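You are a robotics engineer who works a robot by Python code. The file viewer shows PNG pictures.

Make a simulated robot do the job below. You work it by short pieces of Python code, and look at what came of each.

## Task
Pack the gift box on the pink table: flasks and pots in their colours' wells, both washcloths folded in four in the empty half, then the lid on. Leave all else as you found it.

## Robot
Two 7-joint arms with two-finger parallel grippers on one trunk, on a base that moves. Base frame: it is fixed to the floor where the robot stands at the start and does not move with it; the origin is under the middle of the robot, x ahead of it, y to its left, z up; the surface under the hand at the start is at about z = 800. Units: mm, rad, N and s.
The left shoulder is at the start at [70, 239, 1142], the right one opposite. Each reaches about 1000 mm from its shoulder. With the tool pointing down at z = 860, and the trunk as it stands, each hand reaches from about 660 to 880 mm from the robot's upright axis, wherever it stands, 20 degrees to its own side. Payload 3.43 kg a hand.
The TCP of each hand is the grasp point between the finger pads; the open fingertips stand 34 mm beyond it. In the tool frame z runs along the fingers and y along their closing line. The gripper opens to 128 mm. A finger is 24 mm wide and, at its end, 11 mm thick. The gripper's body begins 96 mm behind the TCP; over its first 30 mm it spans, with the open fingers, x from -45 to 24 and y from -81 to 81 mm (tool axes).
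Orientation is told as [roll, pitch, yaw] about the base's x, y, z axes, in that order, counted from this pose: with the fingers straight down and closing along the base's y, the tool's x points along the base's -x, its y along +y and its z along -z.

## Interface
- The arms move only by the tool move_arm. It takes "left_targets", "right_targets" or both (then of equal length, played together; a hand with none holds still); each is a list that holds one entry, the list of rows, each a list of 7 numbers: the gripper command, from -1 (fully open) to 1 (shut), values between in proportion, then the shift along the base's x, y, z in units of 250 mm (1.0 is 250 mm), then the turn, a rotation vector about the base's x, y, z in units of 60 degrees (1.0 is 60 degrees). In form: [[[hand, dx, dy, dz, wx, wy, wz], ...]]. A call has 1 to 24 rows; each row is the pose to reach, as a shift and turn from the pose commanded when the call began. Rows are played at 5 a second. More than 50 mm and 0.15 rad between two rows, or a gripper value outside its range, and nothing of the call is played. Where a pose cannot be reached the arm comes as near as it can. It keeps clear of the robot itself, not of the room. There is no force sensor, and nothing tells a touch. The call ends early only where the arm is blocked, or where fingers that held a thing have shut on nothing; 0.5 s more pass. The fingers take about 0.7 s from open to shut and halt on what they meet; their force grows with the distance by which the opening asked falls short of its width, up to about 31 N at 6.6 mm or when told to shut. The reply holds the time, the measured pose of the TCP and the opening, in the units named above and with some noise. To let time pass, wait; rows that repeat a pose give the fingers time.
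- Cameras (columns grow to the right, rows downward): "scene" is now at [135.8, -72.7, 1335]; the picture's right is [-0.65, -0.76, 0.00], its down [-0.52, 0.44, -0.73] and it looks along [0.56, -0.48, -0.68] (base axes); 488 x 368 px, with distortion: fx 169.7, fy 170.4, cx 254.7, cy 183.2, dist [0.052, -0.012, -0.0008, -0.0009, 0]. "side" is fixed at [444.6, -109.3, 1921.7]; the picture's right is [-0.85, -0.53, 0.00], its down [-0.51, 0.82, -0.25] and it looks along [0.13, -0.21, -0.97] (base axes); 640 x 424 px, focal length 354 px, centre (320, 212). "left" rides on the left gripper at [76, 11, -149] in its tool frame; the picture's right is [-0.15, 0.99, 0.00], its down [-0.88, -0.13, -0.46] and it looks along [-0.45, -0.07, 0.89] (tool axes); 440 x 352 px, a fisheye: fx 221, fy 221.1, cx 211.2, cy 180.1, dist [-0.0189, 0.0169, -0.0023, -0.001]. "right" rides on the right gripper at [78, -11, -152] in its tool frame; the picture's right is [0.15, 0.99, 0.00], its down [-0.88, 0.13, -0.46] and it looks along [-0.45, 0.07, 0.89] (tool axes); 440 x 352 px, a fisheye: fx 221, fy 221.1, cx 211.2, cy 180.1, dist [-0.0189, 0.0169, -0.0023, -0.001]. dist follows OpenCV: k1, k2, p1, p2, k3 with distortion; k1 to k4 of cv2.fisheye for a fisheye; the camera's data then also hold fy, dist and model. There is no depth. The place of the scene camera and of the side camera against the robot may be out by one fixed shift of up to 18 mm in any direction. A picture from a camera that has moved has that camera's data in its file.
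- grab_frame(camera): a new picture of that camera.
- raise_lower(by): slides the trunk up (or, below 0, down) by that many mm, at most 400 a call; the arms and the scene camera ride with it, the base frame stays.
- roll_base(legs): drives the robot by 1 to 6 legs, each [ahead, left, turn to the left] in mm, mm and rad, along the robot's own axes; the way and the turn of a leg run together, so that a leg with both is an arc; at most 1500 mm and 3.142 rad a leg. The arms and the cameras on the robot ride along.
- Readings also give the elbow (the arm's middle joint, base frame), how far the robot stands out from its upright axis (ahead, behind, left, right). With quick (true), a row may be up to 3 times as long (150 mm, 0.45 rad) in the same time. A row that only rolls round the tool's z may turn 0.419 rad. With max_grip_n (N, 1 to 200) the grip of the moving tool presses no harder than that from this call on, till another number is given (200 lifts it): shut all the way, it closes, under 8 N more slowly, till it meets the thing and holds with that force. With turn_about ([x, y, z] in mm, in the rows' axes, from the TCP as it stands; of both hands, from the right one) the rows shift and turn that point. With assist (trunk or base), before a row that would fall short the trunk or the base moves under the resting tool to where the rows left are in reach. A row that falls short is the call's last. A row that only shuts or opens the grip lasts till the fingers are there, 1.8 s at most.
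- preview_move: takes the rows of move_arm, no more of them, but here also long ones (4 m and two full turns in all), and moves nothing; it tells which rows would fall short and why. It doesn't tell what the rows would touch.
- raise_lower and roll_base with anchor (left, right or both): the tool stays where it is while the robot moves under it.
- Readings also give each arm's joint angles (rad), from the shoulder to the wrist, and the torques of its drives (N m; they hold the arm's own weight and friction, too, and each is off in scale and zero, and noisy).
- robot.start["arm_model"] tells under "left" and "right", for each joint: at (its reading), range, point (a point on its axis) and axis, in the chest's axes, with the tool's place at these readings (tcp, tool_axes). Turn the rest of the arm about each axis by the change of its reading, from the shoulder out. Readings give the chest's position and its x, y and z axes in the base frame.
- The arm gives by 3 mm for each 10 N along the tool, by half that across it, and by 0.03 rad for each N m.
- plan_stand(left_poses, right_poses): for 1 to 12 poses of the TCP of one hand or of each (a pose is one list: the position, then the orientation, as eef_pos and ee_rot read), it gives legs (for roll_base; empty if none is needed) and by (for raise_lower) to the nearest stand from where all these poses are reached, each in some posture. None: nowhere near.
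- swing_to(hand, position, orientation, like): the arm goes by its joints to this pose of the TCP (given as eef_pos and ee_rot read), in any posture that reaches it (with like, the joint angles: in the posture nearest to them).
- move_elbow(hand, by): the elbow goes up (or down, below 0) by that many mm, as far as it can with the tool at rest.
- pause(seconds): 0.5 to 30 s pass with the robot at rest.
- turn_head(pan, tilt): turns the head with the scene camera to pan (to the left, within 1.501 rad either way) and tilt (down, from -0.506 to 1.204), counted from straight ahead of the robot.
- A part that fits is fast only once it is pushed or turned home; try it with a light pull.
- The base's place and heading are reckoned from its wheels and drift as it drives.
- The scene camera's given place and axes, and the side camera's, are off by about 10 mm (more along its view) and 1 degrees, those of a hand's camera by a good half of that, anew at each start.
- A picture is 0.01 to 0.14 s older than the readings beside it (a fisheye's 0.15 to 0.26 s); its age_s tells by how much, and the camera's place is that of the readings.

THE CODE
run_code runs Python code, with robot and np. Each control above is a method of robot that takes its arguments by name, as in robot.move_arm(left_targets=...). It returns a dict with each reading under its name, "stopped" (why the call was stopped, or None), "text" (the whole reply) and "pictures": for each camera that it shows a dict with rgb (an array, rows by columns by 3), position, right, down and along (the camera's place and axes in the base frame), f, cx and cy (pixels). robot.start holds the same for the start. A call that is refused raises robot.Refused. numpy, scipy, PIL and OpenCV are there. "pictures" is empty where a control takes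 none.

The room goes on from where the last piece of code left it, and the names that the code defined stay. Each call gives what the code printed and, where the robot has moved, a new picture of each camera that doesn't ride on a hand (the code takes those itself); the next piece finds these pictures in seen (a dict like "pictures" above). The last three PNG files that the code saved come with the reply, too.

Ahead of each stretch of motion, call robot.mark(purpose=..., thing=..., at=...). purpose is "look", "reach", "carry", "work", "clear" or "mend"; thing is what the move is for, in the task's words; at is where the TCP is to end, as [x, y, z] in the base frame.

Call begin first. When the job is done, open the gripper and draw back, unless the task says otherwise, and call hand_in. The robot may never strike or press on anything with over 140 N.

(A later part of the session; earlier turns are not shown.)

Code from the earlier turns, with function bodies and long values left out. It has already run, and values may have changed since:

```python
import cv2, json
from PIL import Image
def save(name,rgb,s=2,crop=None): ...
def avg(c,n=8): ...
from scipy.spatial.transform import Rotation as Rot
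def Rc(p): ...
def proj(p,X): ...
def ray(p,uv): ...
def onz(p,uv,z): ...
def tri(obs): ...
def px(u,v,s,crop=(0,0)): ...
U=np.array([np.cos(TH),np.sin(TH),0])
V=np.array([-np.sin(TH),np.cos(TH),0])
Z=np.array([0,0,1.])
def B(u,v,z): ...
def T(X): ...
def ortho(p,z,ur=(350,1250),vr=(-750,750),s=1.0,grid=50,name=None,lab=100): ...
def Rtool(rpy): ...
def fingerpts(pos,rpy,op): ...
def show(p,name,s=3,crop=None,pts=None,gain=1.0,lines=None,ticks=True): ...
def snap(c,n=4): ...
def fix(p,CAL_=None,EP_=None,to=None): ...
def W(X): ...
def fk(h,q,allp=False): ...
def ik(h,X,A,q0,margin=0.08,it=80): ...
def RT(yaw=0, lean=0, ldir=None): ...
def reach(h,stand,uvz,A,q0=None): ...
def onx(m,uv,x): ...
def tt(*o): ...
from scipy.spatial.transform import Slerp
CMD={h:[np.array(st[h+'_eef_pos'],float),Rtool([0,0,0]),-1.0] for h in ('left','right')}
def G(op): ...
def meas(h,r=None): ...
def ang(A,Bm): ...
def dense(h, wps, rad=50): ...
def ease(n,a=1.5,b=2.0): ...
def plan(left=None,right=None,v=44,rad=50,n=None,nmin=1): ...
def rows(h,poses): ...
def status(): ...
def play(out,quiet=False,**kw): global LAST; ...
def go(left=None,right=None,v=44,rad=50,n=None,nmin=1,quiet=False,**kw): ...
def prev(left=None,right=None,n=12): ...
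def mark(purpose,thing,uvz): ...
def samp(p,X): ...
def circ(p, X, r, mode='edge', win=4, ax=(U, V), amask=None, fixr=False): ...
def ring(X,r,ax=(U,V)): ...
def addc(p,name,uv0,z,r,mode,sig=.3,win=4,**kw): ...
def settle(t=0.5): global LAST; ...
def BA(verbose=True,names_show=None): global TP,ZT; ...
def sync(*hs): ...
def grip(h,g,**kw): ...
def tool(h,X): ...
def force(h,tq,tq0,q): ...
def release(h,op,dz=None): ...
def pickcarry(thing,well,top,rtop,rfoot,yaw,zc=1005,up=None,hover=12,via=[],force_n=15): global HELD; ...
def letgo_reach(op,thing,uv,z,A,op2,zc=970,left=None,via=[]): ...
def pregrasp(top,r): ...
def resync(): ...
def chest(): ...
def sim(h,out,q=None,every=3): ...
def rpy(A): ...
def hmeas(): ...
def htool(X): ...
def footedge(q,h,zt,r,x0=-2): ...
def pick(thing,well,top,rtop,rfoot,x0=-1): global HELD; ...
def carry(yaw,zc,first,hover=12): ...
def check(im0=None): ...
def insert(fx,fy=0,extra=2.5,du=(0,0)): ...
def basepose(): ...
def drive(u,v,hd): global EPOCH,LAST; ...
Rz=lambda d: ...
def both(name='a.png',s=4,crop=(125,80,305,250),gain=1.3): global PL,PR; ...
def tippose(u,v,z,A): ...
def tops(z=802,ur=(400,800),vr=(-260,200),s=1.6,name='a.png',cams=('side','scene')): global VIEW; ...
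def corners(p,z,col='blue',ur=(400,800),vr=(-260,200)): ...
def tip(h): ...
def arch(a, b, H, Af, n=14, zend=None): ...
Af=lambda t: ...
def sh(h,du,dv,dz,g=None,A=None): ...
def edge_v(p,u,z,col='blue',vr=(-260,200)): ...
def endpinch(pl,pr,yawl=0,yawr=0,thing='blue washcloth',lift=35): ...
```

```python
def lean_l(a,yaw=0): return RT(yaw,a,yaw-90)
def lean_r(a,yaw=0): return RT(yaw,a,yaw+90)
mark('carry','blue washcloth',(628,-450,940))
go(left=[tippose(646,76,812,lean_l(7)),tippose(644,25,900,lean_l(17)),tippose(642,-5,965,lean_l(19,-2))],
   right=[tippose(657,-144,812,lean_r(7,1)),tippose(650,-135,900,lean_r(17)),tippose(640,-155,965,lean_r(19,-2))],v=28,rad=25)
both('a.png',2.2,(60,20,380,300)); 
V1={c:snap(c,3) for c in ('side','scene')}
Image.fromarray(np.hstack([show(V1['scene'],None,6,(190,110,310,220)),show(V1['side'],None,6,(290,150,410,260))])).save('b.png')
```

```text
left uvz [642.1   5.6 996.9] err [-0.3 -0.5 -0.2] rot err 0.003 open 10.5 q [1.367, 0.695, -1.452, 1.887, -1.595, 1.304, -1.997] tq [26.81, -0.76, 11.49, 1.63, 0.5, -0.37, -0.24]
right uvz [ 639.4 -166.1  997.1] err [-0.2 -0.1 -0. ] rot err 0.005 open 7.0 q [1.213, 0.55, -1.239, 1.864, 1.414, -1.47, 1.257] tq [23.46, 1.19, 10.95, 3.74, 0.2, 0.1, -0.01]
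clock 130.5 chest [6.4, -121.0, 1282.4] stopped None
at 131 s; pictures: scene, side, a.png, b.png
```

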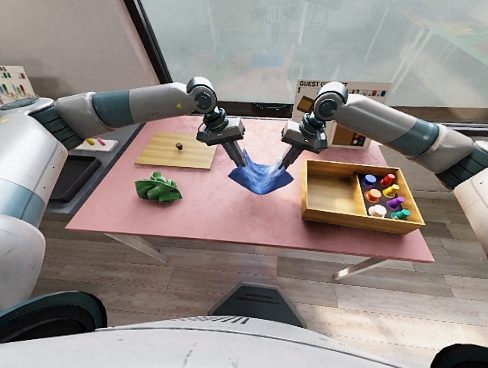

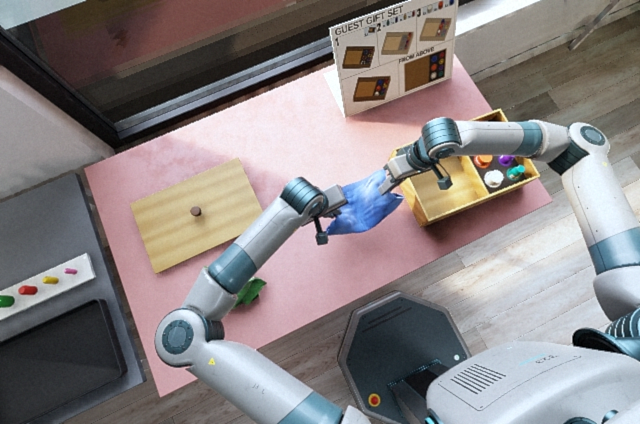

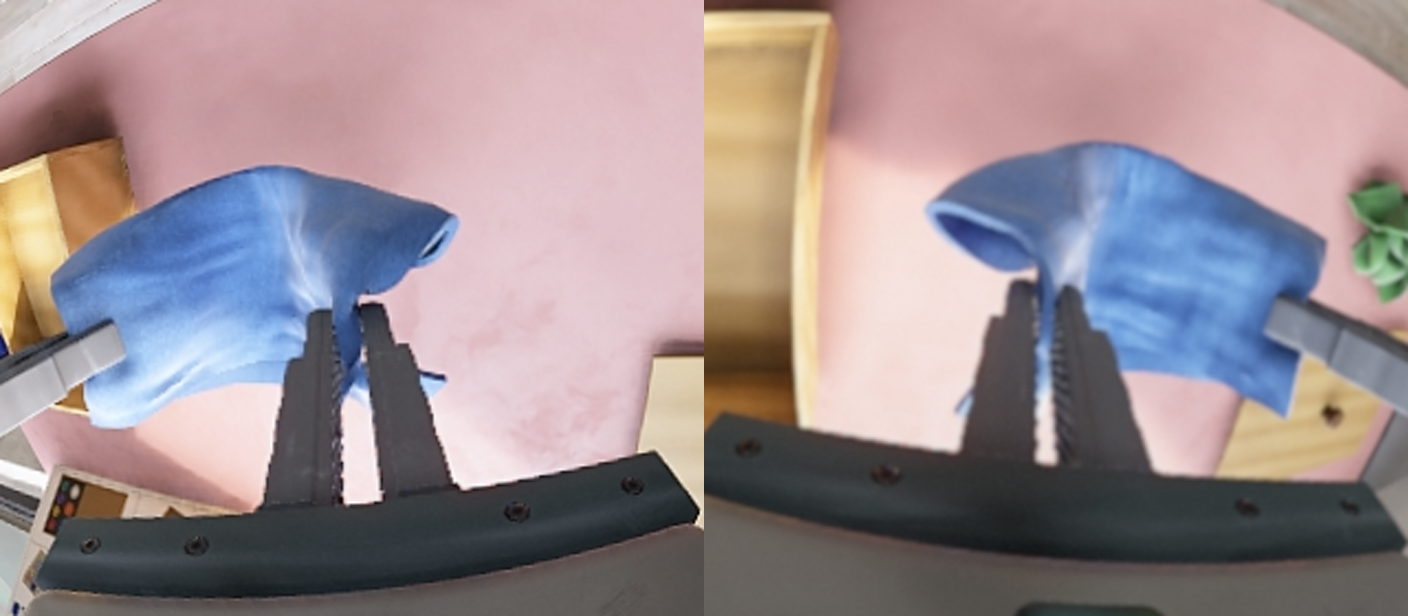

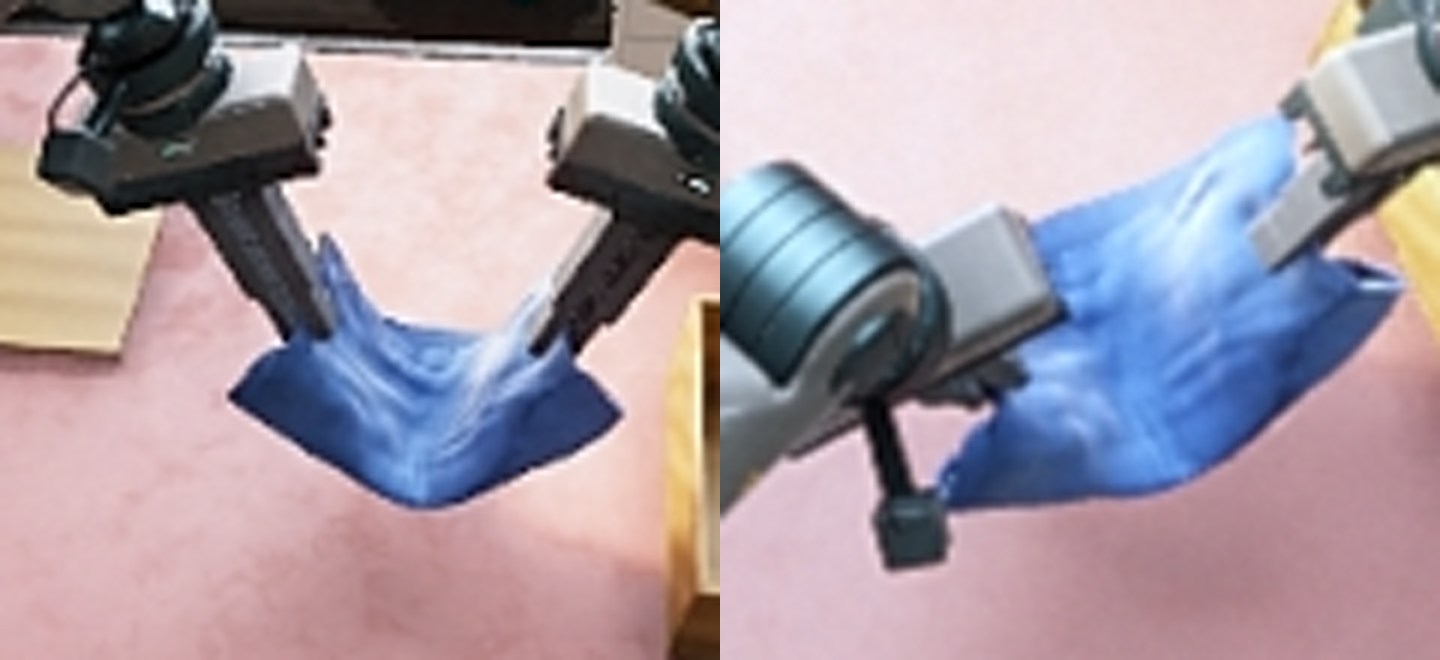

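```python
qL,qR,qC,qS=fix(PL),fix(PR),fix(V1['scene']),fix(V1['side'])
cl=(60,20); cc=(190,110); cs=(290,150)
print('near left',tt((qL,px(458,218,2.2,cl)),(qR,px(1325-704,238,2.2,cl)),(qC,px(228,398,6,cc))))
print('near right',tt((qL,px(52,277,2.2,cl)),(qR,px(926-704,210,2.2,cl)),(qC,px(624,413,6,cc)),(qS,px(1402-720,288,6,cs))))
print('near mid',tt((qL,px(275,166,2.2,cl)),(qR,px(1100-704,142,2.2,cl)),(qC,px(428,510,6,cc))))
print('far left',tt((qL,px(445,378,2.2,cl)),(qR,px(1287-704,415,2.2,cl)),(qC,px(323,233,6,cc))))
print('far right',tt((qL,px(92,428,2.2,cl)),(qR,px(957-704,412,2.2,cl))))
print(tip('left'),tip('right'))
BC=np.array([629.8,-376.3]); BY=-3.75; ub=np.array([np.cos(np.radians(BY)),np.sin(np.radians(BY))]); vb=np.array([-ub[1],ub[0]])
def bx(a,b,z): x=BC+a*ub+b*vb; return (x[0],x[1],z)
out=plan(left=[tippose(*bx(12,-20+330,1005),lean_l(19,BY)),tippose(*bx(12,55,1010),lean_l(19,BY)),tippose(*bx(12,25,880),lean_l(17,BY)),tippose(*bx(12,39,812),lean_l(15,BY))],
  right=[tippose(*bx(12,-20+190,1005),lean_r(19,BY)),tippose(*bx(12,-70,1010),lean_r(19,BY)),tippose(*bx(12,-80,960),lean_r(19,BY)),tippose(*bx(12,-72,915),lean_r(19,BY))])
sim('left',out);sim('right',out)
print(robot.preview_move(left_targets=[rows('left',out['left'])],right_targets=[rows('right',out['right'])])['text'])
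```

```text
near left (array([599.5,  44.3, 942.9]), [[0.1, -2.0], [-0.7, 0.1], [-0.1, -0.5]])
near right (array([ 599.8, -202.7,  953.7]), [[1.4, -1.1], [1.7, -3.2], [0.1, -0.6], [0.5, -1.0]])
near mid (array([574.3, -83.4, 854.3]), [[-2.7, 1.5], [0.7, 2.2], [-0.7, 1.2]])
far left (array([694.5,  13.4, 974.4]), [[-20.3, 28.5], [-0.6, -10.0], [-5.0, 3.6]])
far right (array([ 691.6, -190.1,  977. ]), [[0.0, -5.9], [1.4, 9.0]])
[641.7  -5.4 964.7] [ 639.8 -155.1  965. ]
0 [ 646.1   -5.3 1004.4] [1.38, 0.66, -1.45, 1.85, -1.58, 1.31, -2.0] 0.0 0.0 elbow [ 496.2  372.9 1216.5]
3 [ 658.5 -122.  1038.4] [1.44, 0.4, -1.45, 1.71, -1.57, 1.35, -1.9] 0.0 0.0 elbow [ 546.9  271.  1233.8]
6 [ 650.3 -247.  1040.9] [1.46, 0.12, -1.46, 1.52, -1.61, 1.34, -1.81] 0.0 0.0 elbow [ 567.2  155.2 1238. ]
9 [ 644.9 -328.7  968.8] [1.38, -0.08, -1.54, 1.29, -1.69, 1.26, -1.84] 0.0 0.0 elbow [ 555.7   68.3 1201.9]
12 [ 644.8 -331.3  855.1] [1.24, -0.14, -1.64, 1.13, -1.77, 1.16, -1.92] 0.0 0.0 elbow [ 534.6   43.3 1143.4]
13 [ 644.9 -329.4  844.8] [1.23, -0.14, -1.65, 1.11, -1.78, 1.16, -1.93] 0.1 0.0 elbow [ 532.6   42.4 1138.4]
0 [ 641.6 -174.3 1003.5] [1.22, 0.57, -1.23, 1.85, 1.43, -1.47, 1.24] 0.1 0.0 elbow [ 487.3 -546.9 1162.8]
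3 [ 649.3 -260.9 1037.9] [1.25, 0.73, -1.17, 1.87, 1.53, -1.51, 1.13] 0.0 0.0 elbow [ 452.9 -606.5 1187.6]
6 [ 643.2 -356.  1040. ] [1.22, 0.91, -1.13, 1.86, 1.61, -1.51, 0.94] 0.0 0.0 elbow [ 399.1 -663.  1198.4]
9 [ 637.  -450.4 1037.5] [1.19, 1.07, -1.1, 1.79, 1.67, -1.52, 0.73] 0.0 0.0 elbow [ 347.  -702.  1210.3]
12 [ 636.3 -461.4  955. ] [1.06, 1.07, -1.14, 1.74, 1.6, -1.38, 0.64] 0.0 0.0 elbow [ 335.4 -701.8 1181.8]
13 [ 636.3 -460.   947.1] [1.05, 1.06, -1.14, 1.73, 1.59, -1.37, 0.64] 0.1 0.0 elbow [ 335.7 -700.7 1178.6]
every row is in reach
at 131 s; pictures: scene, side
```

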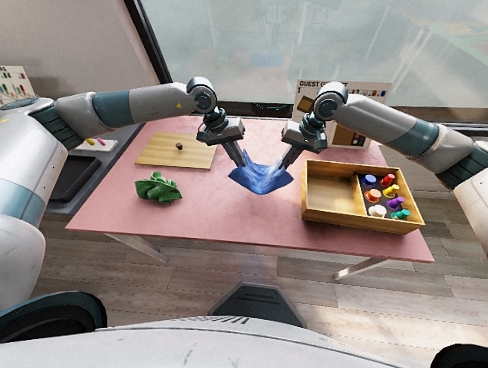

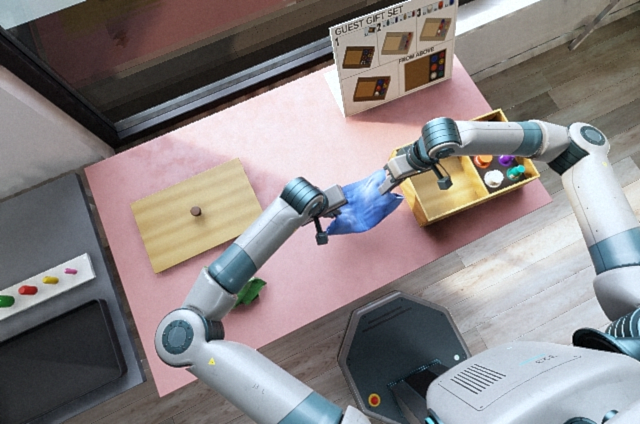

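```python
mark('carry','blue washcloth',bx(12,-72,955))
Lw=[tippose(636,-60,1032,lean_l(19,BY)),tippose(*bx(0,62,1032),lean_l(19,BY)),tippose(*bx(-12,46,930),lean_l(17,BY)),tippose(*bx(-14,34,868),lean_l(15,BY))]
Rw=[tippose(630,-208,1032,lean_r(19,BY)),tippose(*bx(0,-84,1032),lean_r(19,BY)),tippose(*bx(-8,-90,982),lean_r(19,BY)),tippose(*bx(-8,-88,945),lean_r(19,BY))]
def sync_plan(Lw,Rw,v=30,rad=30):
    # both hands pass their k-th waypoints together
    W_={'left':Lw,'right':Rw}; Pp={};Rr={};Gg={}
    for h,w in W_.items():
        Pp[h]=[CMD[h][0]];Rr[h]=[CMD[h][1]];Gg[h]=[CMD[h][2]]
        for x in w: Pp[h].append(B(*x[0])); Rr[h].append(x[1] if len(x)>1 and x[1] is not None else Rr[h][-1]); Gg[h].append(x[2] if len(x)>2 and x[2] is not None else Gg[h][-1])
        Pp[h]=np.array(Pp[h])
    n=len(Lw); seg=np.array([max(max(np.linalg.norm(Pp[h][i+1]-Pp[h][i]),330*ang(Rr[h][i],Rr[h][i+1]),1e-3) for h in W_) for i in range(n)]); s=np.r_[0,np.cumsum(seg)]
    k=2
    while np.diff(np.r_[0,ease(k)]).max()*s[-1]>v: k+=1
    ss=np.clip(ease(k)*s[-1],0,s[-1]); out={}
    for h in W_:
        lin=lambda t:np.stack([np.interp(t,s,Pp[h][:,j]) for j in range(3)],-1); X=lin(ss)
        for i in range(1,n):
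            r=min(rad,seg[i-1]*.5,seg[i]*.5); m=np.abs(ss-s[i])<r; t=((ss[m]-s[i]+r)/(2*r))[:,None]
            X[m]=(1-t)**2*lin(s[i]-r)+2*t*(1-t)*Pp[h][i]+t*t*lin(s[i]+r)
        Q=Slerp(s,Rot.from_matrix(np.array(Rr[h])))(ss).as_matrix(); g=np.interp(ss,s,Gg[h]); out[h]=[(X[i],Q[i],float(g[i])) for i in range(k)]
    return out
play(sync_plan(Lw,Rw,32))
def look(cs=(370,110,530,240),cc=(270,120,400,250),gain=1.3):
    global V1
    both('a.png',2.2,(60,20,380,300),gain); V1={c:snap(c,3) for c in ('side','scene')}
    a=show(V1['scene'],None,700/(cc[3]-cc[1]),cc,gain=gain); b=show(V1['side'],None,700/(cs[3]-cs[1]),cs,gain=gain); m=min(len(a),len(b))
    Image.fromarray(np.hstack([a[:m],b[:m]])).save('b.png')
look()
```

```text
left uvz [ 618.9 -332.6  901. ] err [0.3 0.1 0.2] rot err 0.000 open 10.5 q [1.309, -0.096, -1.628, 1.314, -1.766, 1.215, -1.772] tq [28.45, -5.48, 11.04, 1.63, 0.42, -0.39, -0.31]
right uvz [ 615.1 -474.4  977.3] err [-0.2  0.2  0.2] rot err 0.007 open 7.0 q [1.07, 1.133, -1.119, 1.82, 1.63, -1.407, 0.665] tq [17.07, 8.31, 10.96, 3.47, 0.34, -0.01, 0.06]
clock 135.6 chest [4.3, -123.4, 1282.7] stopped None
at 136 s; pictures: scene, side, a.png, b.png
```

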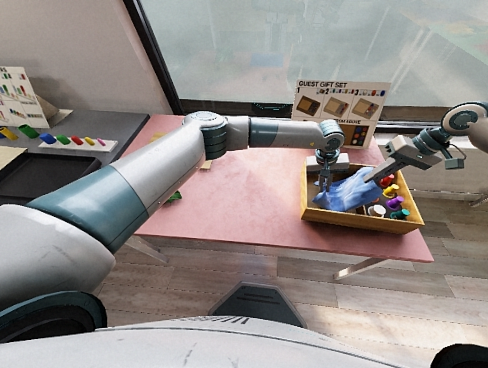

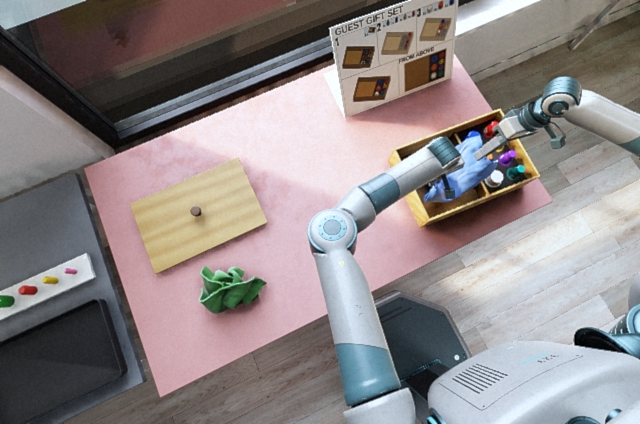

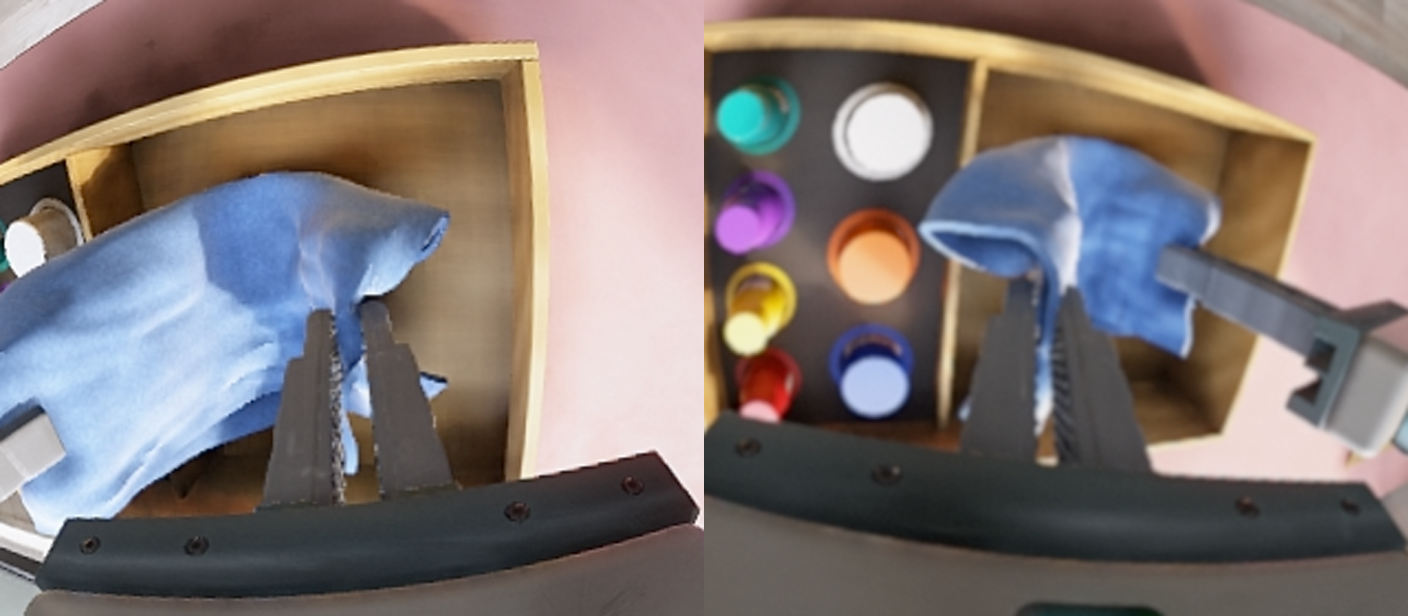

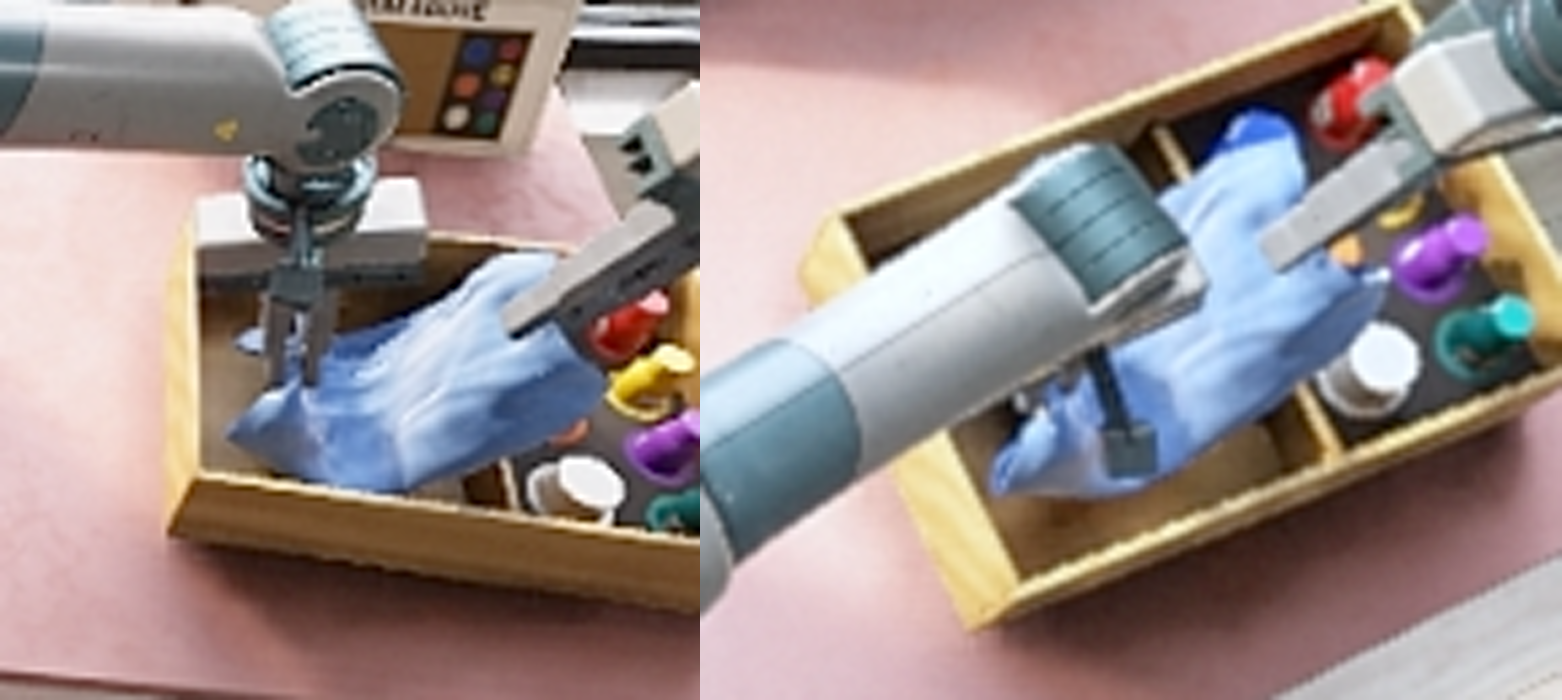

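```python
Lw=[tippose(*bx(2,44,838),lean_l(13,BY)),tippose(*bx(17,48,816),lean_l(10,BY))]
Rw=[tippose(*bx(4,-84,932),lean_r(19,BY)),tippose(*bx(15,-76,917),lean_r(19,BY))]
play(sync_plan(Lw,Rw,14))
look()
```

```text
left uvz [ 650.1 -324.1  850.3] err [-0.2 -0.5  0.8] rot err 0.003 open 10.5 q [1.267, -0.168, -1.677, 1.089, -1.759, 1.218, -1.913] tq [28.51, -6.75, 9.43, 1.32, 0.36, -0.36, -0.32]
right uvz [ 638.7 -464.   949.4] err [-0.4  0.1  0.3] rot err 0.005 open 7.0 q [1.049, 1.066, -1.133, 1.742, 1.587, -1.375, 0.646] tq [17.39, 7.88, 10.69, 3.2, 0.21, 0.13, -0.02]
clock 137.5 chest [4.2, -123.4, 1282.7] stopped None
at 138 s; pictures: scene, side, a.png, b.png
```

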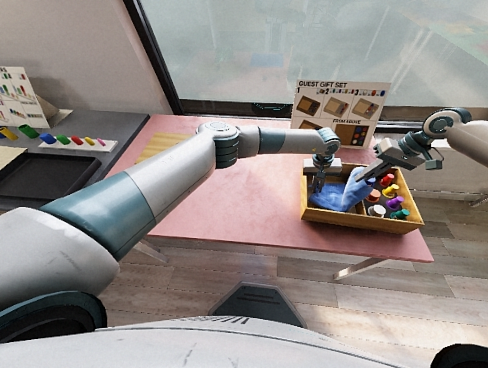

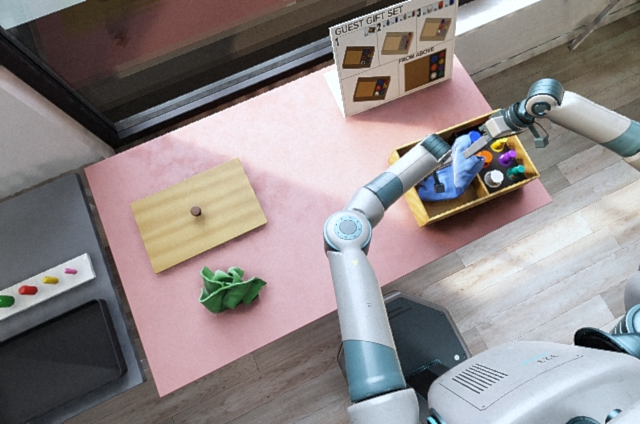

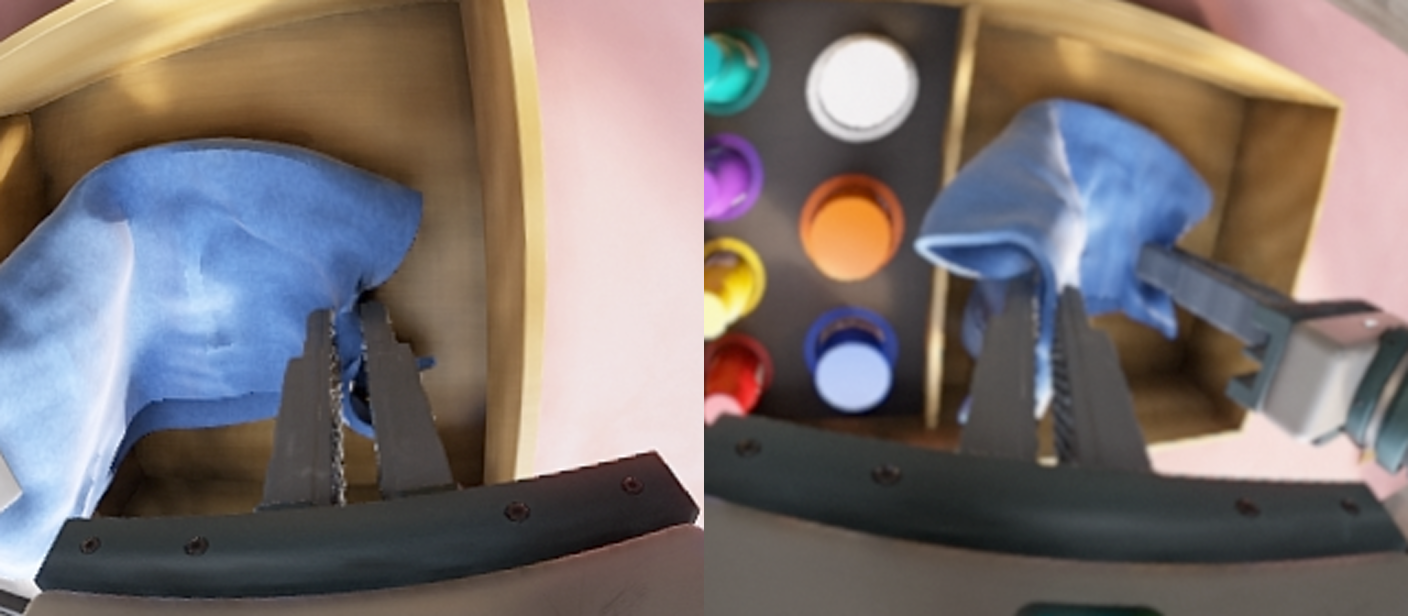

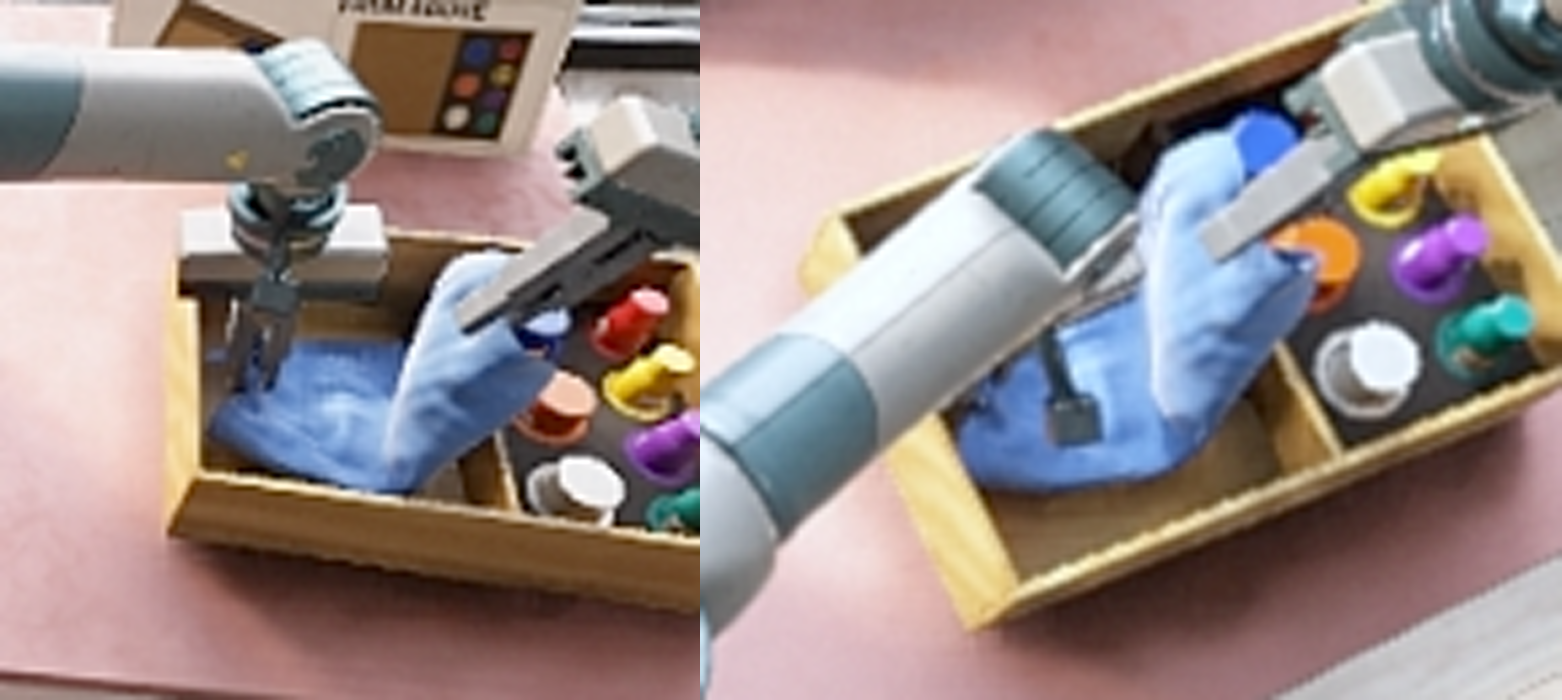

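```python
mark('clear','blue washcloth',bx(17,52,960))
go(left=[tippose(*bx(17,56,822),lean_l(3,BY))+(G(42),)],nmin=3)
look()
```

```text
left uvz [ 650.5 -320.2  856.2] err [-0.1 -0.5  0.2] rot err 0.003 open 42.5 q [1.299, -0.229, -1.709, 1.019, -1.744, 1.316, -1.909] tq [28.91, -7.26, 9.64, 1.22, 0.15, -0.11, -0.29]
right uvz [ 638.8 -464.1  949.2] err [-0.3  0.1  0.1] rot err 0.005 open 7.0 q [1.049, 1.066, -1.133, 1.744, 1.587, -1.375, 0.648] tq [18.35, 7.99, 11.01, 3.84, 0.29, 0.05, 0.02]
clock 139.0 chest [4.1, -123.7, 1282.7] stopped None
at 139 s; pictures: scene, side, a.png, b.png
```

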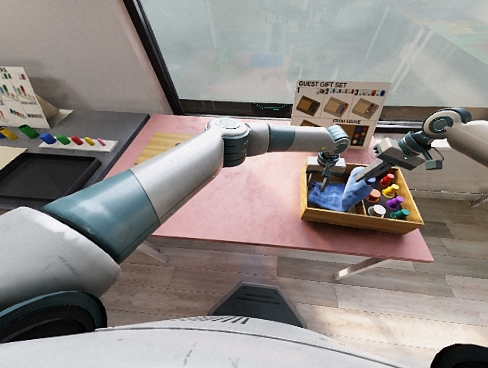

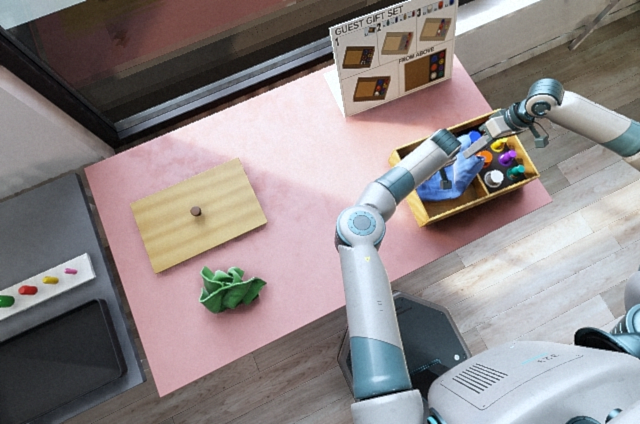

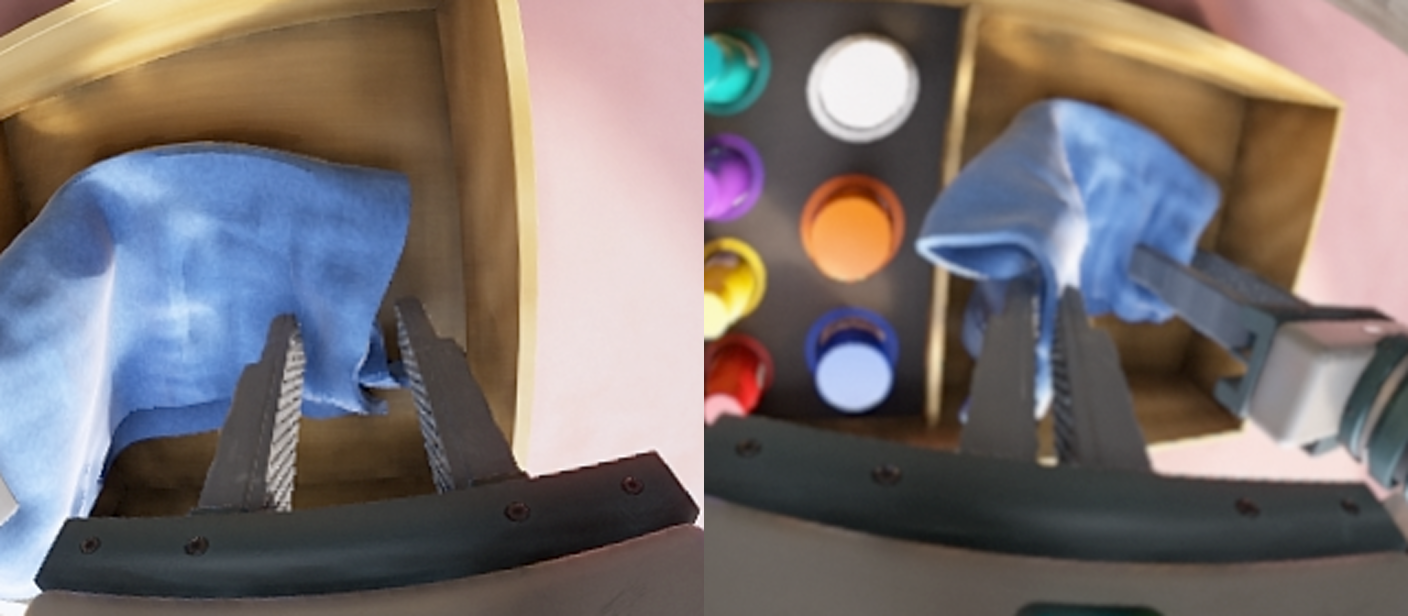

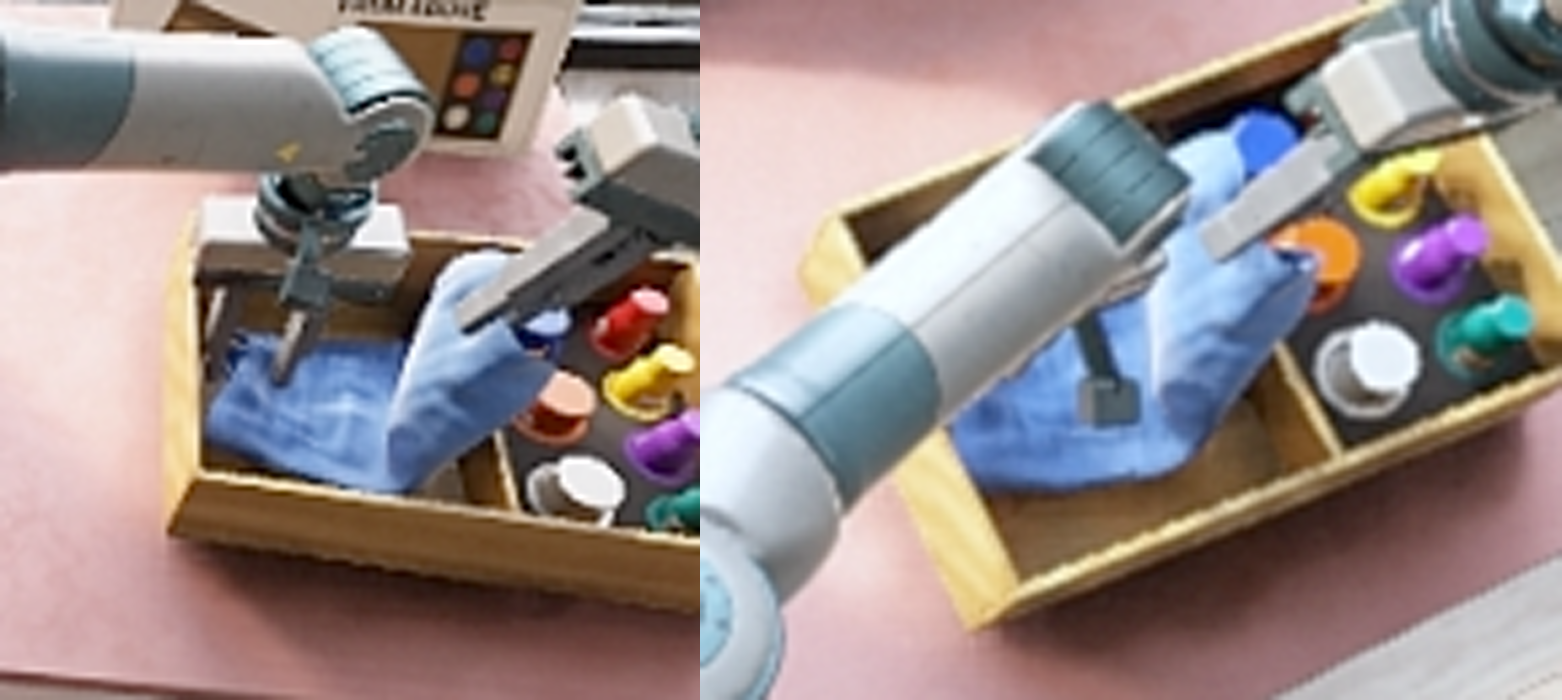

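```python
show(PL,'c.png',10,(180,130,280,230),gain=1.6)
go(left=[tippose(*bx(17,58,900),lean_l(3,BY)),tippose(*bx(17,85,935),lean_l(10,BY))],v=35)
def boxortho(p,z,name=None,s=3,gain=1.5,ar=(-135,135),br=(-135,135)):
    aa=np.arange(ar[1],ar[0],-1/s); bb=np.arange(br[1],br[0],-1/s); BB,AA=np.meshgrid(bb,aa)
    uv=BC+AA[...,None]*ub+BB[...,None]*vb; X=uv[...,:1]*U+uv[...,1:]*V+z*Z; q=proj(fix(p),X).astype(np.float32)
    im=cv2.remap(np.ascontiguousarray(p['rgb']),q[...,0],q[...,1],cv2.INTER_CUBIC); im=(255*(im/255.)**(1/gain)).astype(np.uint8); ov=im.copy()
    for k in range(-125,126,25):
        y=int((ar[1]-k)*s); x=int((br[1]-k)*s); cv2.line(ov,(0,y),(im.shape[1],y),(0,0,0),1); cv2.line(ov,(x,0),(x,im.shape[0]),(0,0,0),1)
    im=cv2.addWeighted(im,.82,ov,.18,0)
    for k in range(-100,101,50):
        cv2.putText(im,str(k),(2,int((ar[1]-k)*s)-2),0,.45,(255,255,0),1); cv2.putText(im,str(k),(int((br[1]-k)*s)+2,12),0,.45,(255,255,0),1)
    if name: Image.fromarray(im).save(name)
    return im
PL=snap('left'); PR=snap('right'); PC=snap('scene')
Image.fromarray(np.hstack([boxortho(PL,810,s=2.8),boxortho(PR,810,s=2.8)])).save('a.png')
show(PL,'b.png',6,(90,70,260,220),gain=1.6)
```

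```text
left uvz [ 652.5 -287.2  969. ] err [-0.2 -0.5  0.5] rot err 0.005 open 42.5 q [1.433, -0.042, -1.588, 1.335, -1.667, 1.358, -1.817] tq [29.0, -3.46, 11.32, 1.11, 0.38, -0.22, -0.21]
right uvz [ 638.6 -464.7  949. ] err [-0.4 -0.5 -0.1] rot err 0.006 open 7.0 q [1.047, 1.068, -1.131, 1.742, 1.587, -1.375, 0.646] tq [18.07, 8.0, 11.05, 4.24, 0.25, -0.01, 0.05]
clock 140.7 chest [4.2, -123.7, 1282.7] stopped None
at 141 s; pictures: scene, side, c.png, a.png, b.png
```

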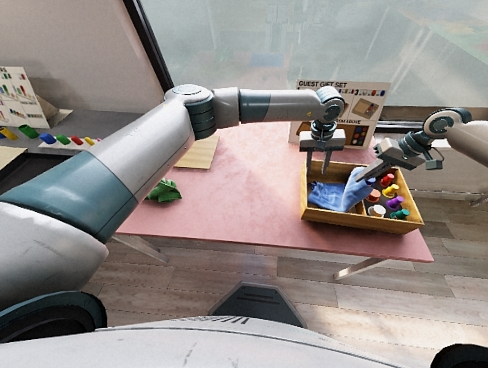

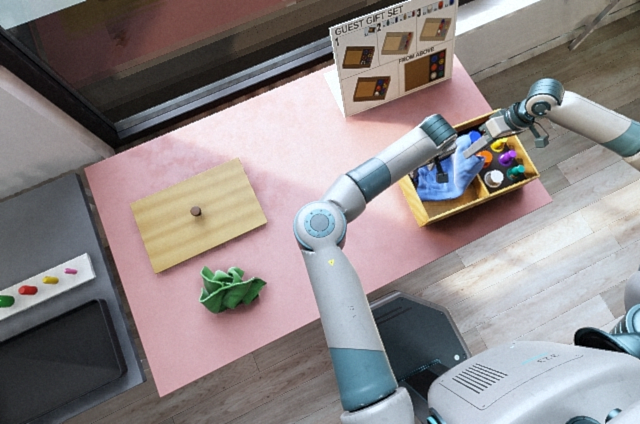

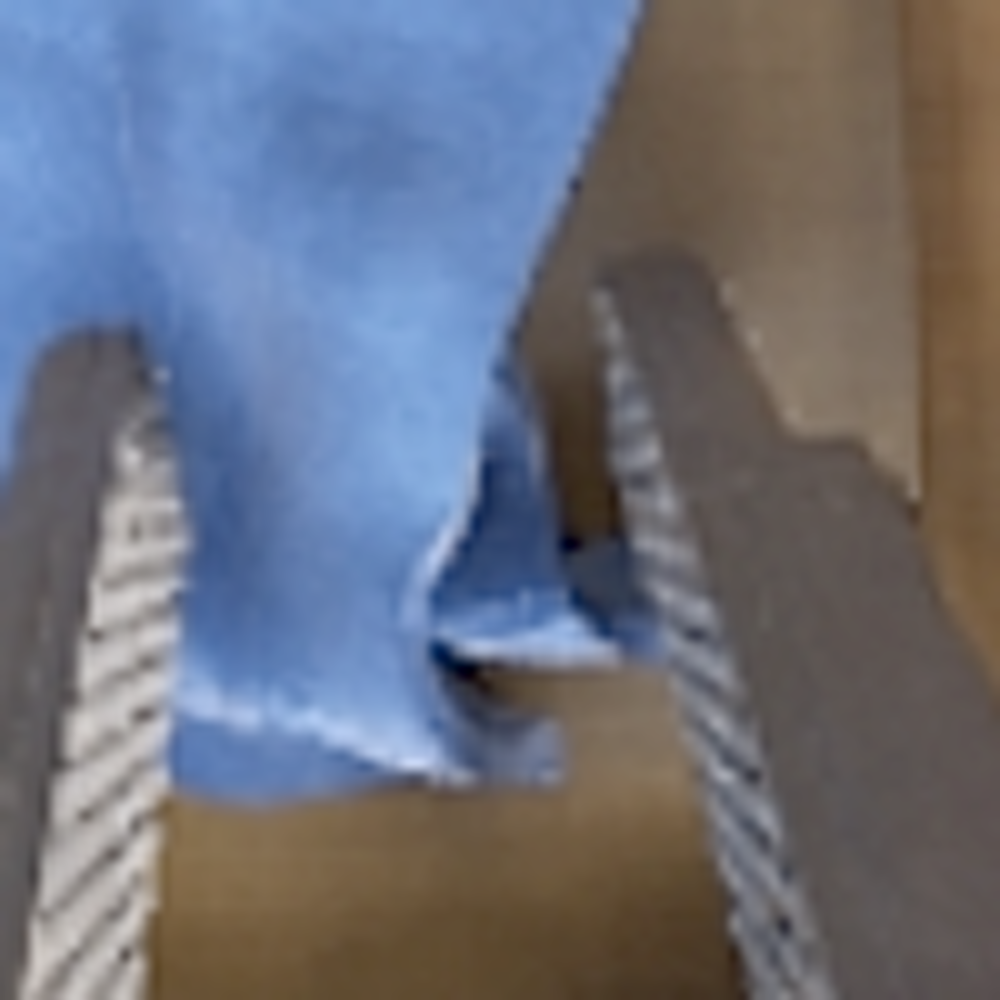

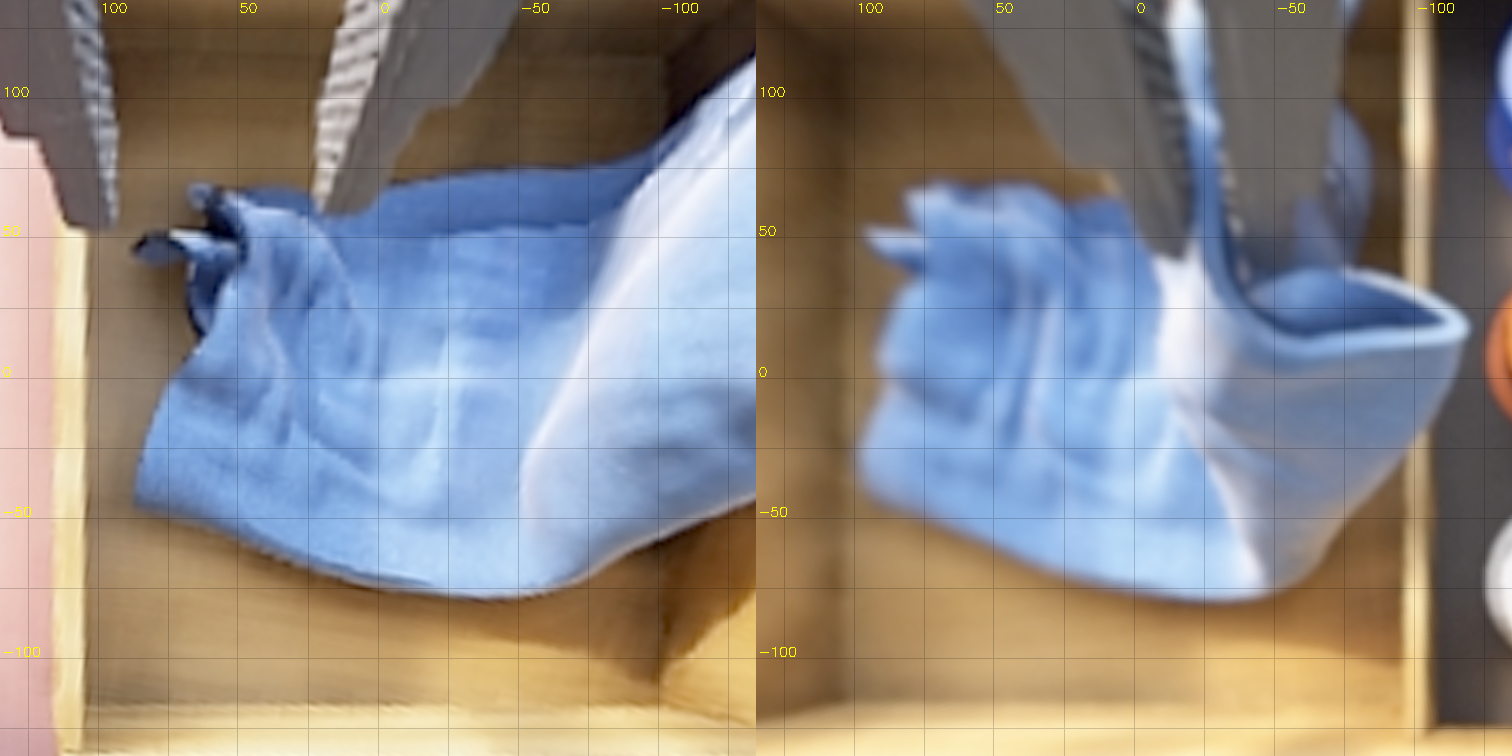

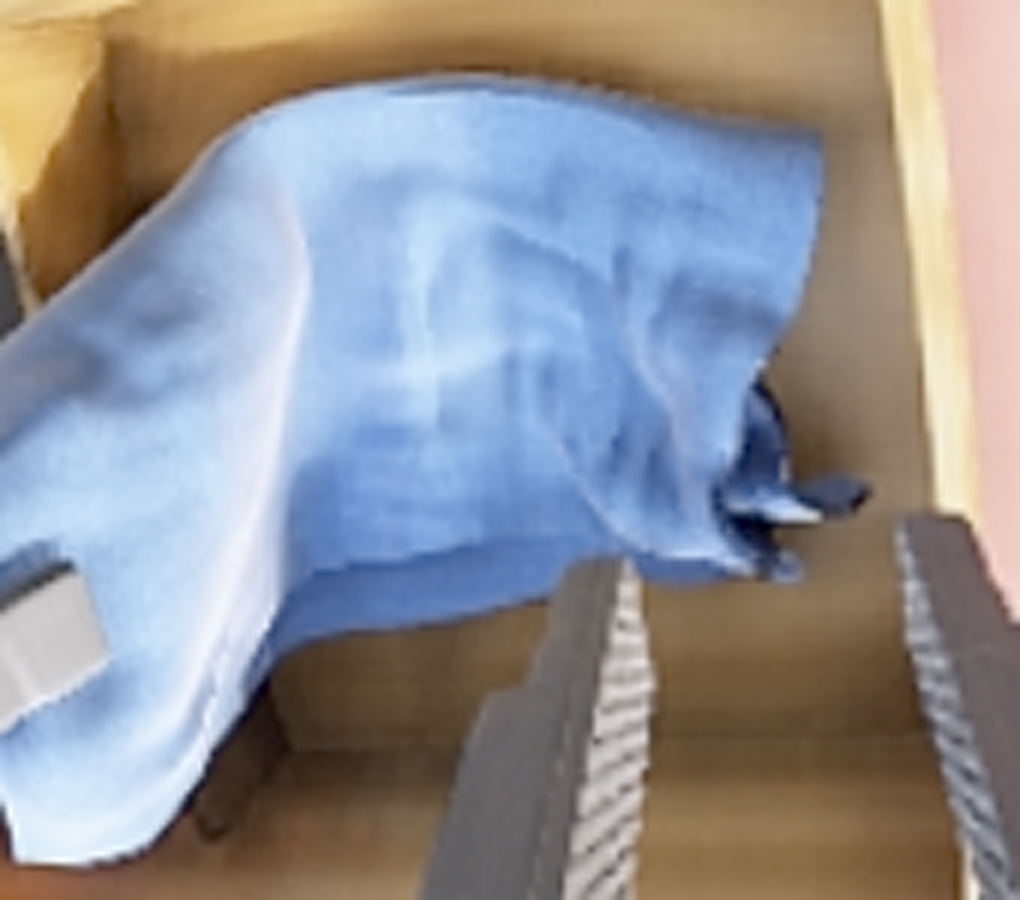

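```python
PL=snap('left',12); PR=snap('right',12); PC=snap('scene',12)
def tb(*o):
    X,e=tri([(fix(p),uv) for p,uv in o]); t=T(X); d=t[:2]-BC; return np.array([d@ub,d@vb,t[2]]),e
def zoom(p,X,w=22,s=15,gain=1.7):
    c=np.round(proj(fix(p),X)).astype(int); cr=(c[0]-w,c[1]-w,c[0]+w,c[1]+w); print(p['cam'],cr); return show(p,None,s,cr,gain=gain)
X=B(*bx(45,62,818))
Image.fromarray(np.hstack([zoom(PL,X,24,15),zoom(PR,X,24,15)])).save('a.png')
Image.fromarray(zoom(PC,X,16,22)).save('b.png')
```

```text
left (np.int64(193), np.int64(130), np.int64(241), np.int64(178))
right (np.int64(245), np.int64(130), np.int64(293), np.int64(178))
scene (np.int64(297), np.int64(168), np.int64(329), np.int64(200))
at 141 s; pictures: a.png, b.png
```

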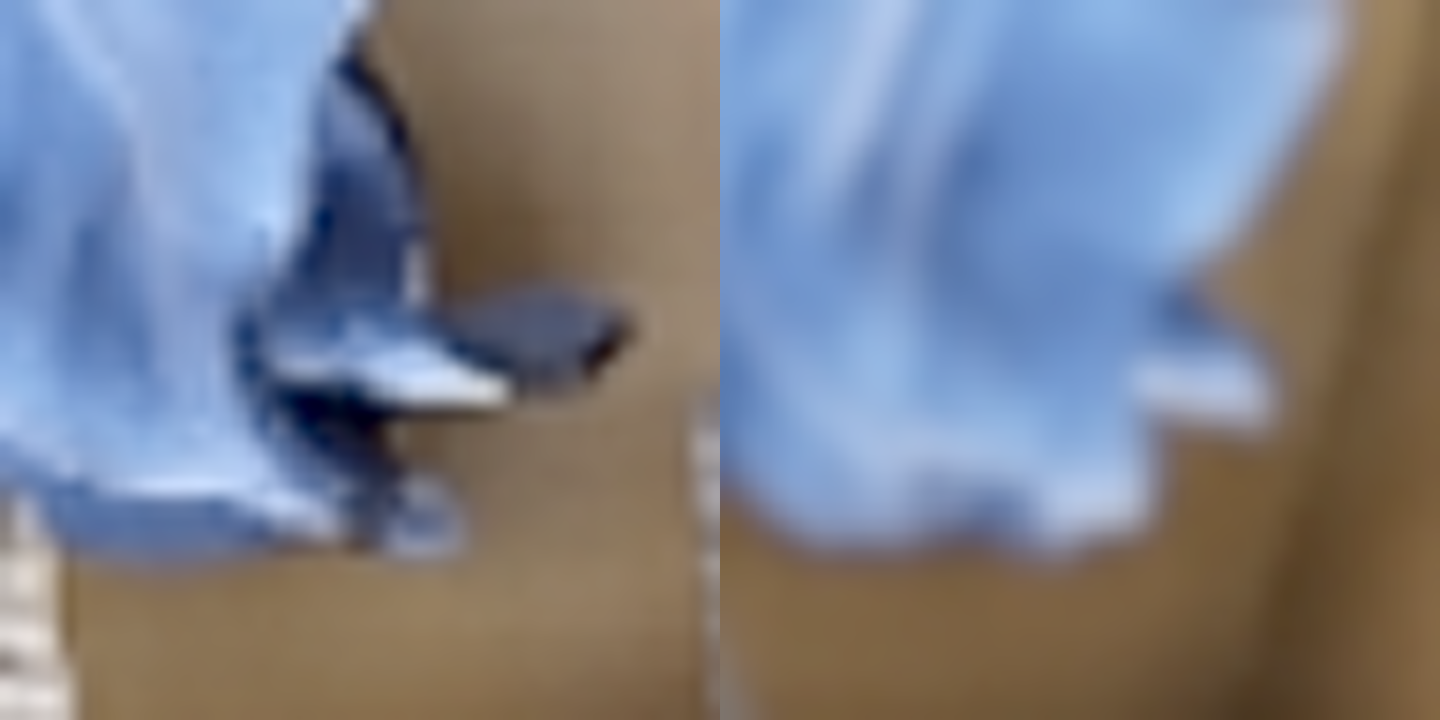

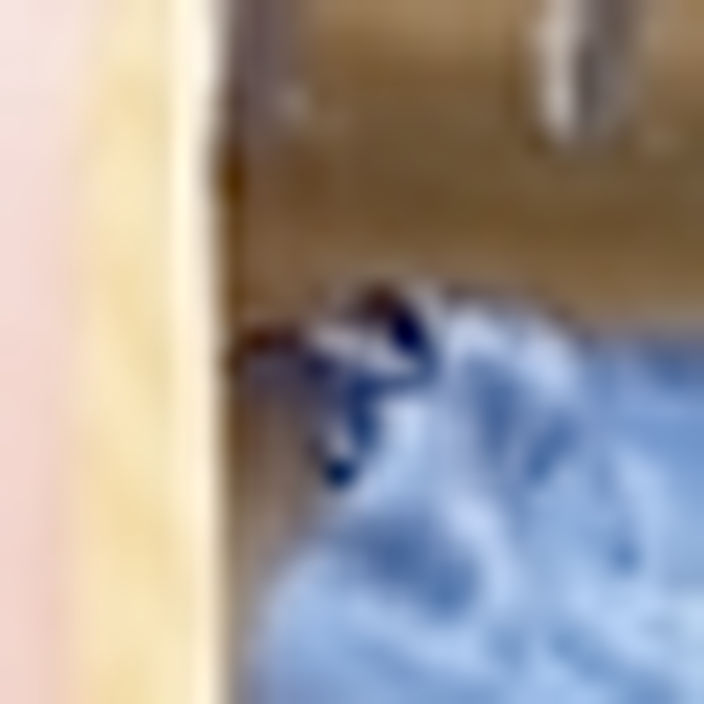

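```python
print(tb((PL,px(510,392,15,(193,130))),(PR,px(1275-720,420,15,(245,130)))), tb((PL,px(632,325,15,(193,130))),(PC,px(235,365,22,(297,168)))), tb((PL,px(510,392,15,(193,130))),(PC,px(312,335,22,(297,168)))))
print(tb((PL,px(455,535,15,(193,130))),(PR,px(1150-720,525,15,(245,130)))), tb((PL,px(335,530,15,(193,130))),(PR,px(1150-720,525,15,(245,130)))))
```

```text
(array([ 44.3,  78. , 830.9]), [[0.0, 0.3], [0.0, -0.3]]) (array([ 43.7,  87.1, 813.5]), [[-1.0, -0.3], [-0.3, -0.1]]) (array([ 45.9,  74.8, 823.8]), [[-1.5, -0.3], [-0.5, -0.2]])
(array([ 60.3,  69.8, 825.2]), [[-0.0, -0.3], [-0.0, 0.3]]) (array([ 54.7,  60.2, 836.5]), [[0.0, 0.1], [0.0, -0.1]])
at 141 s; pictures: none, as the robot has not moved
```

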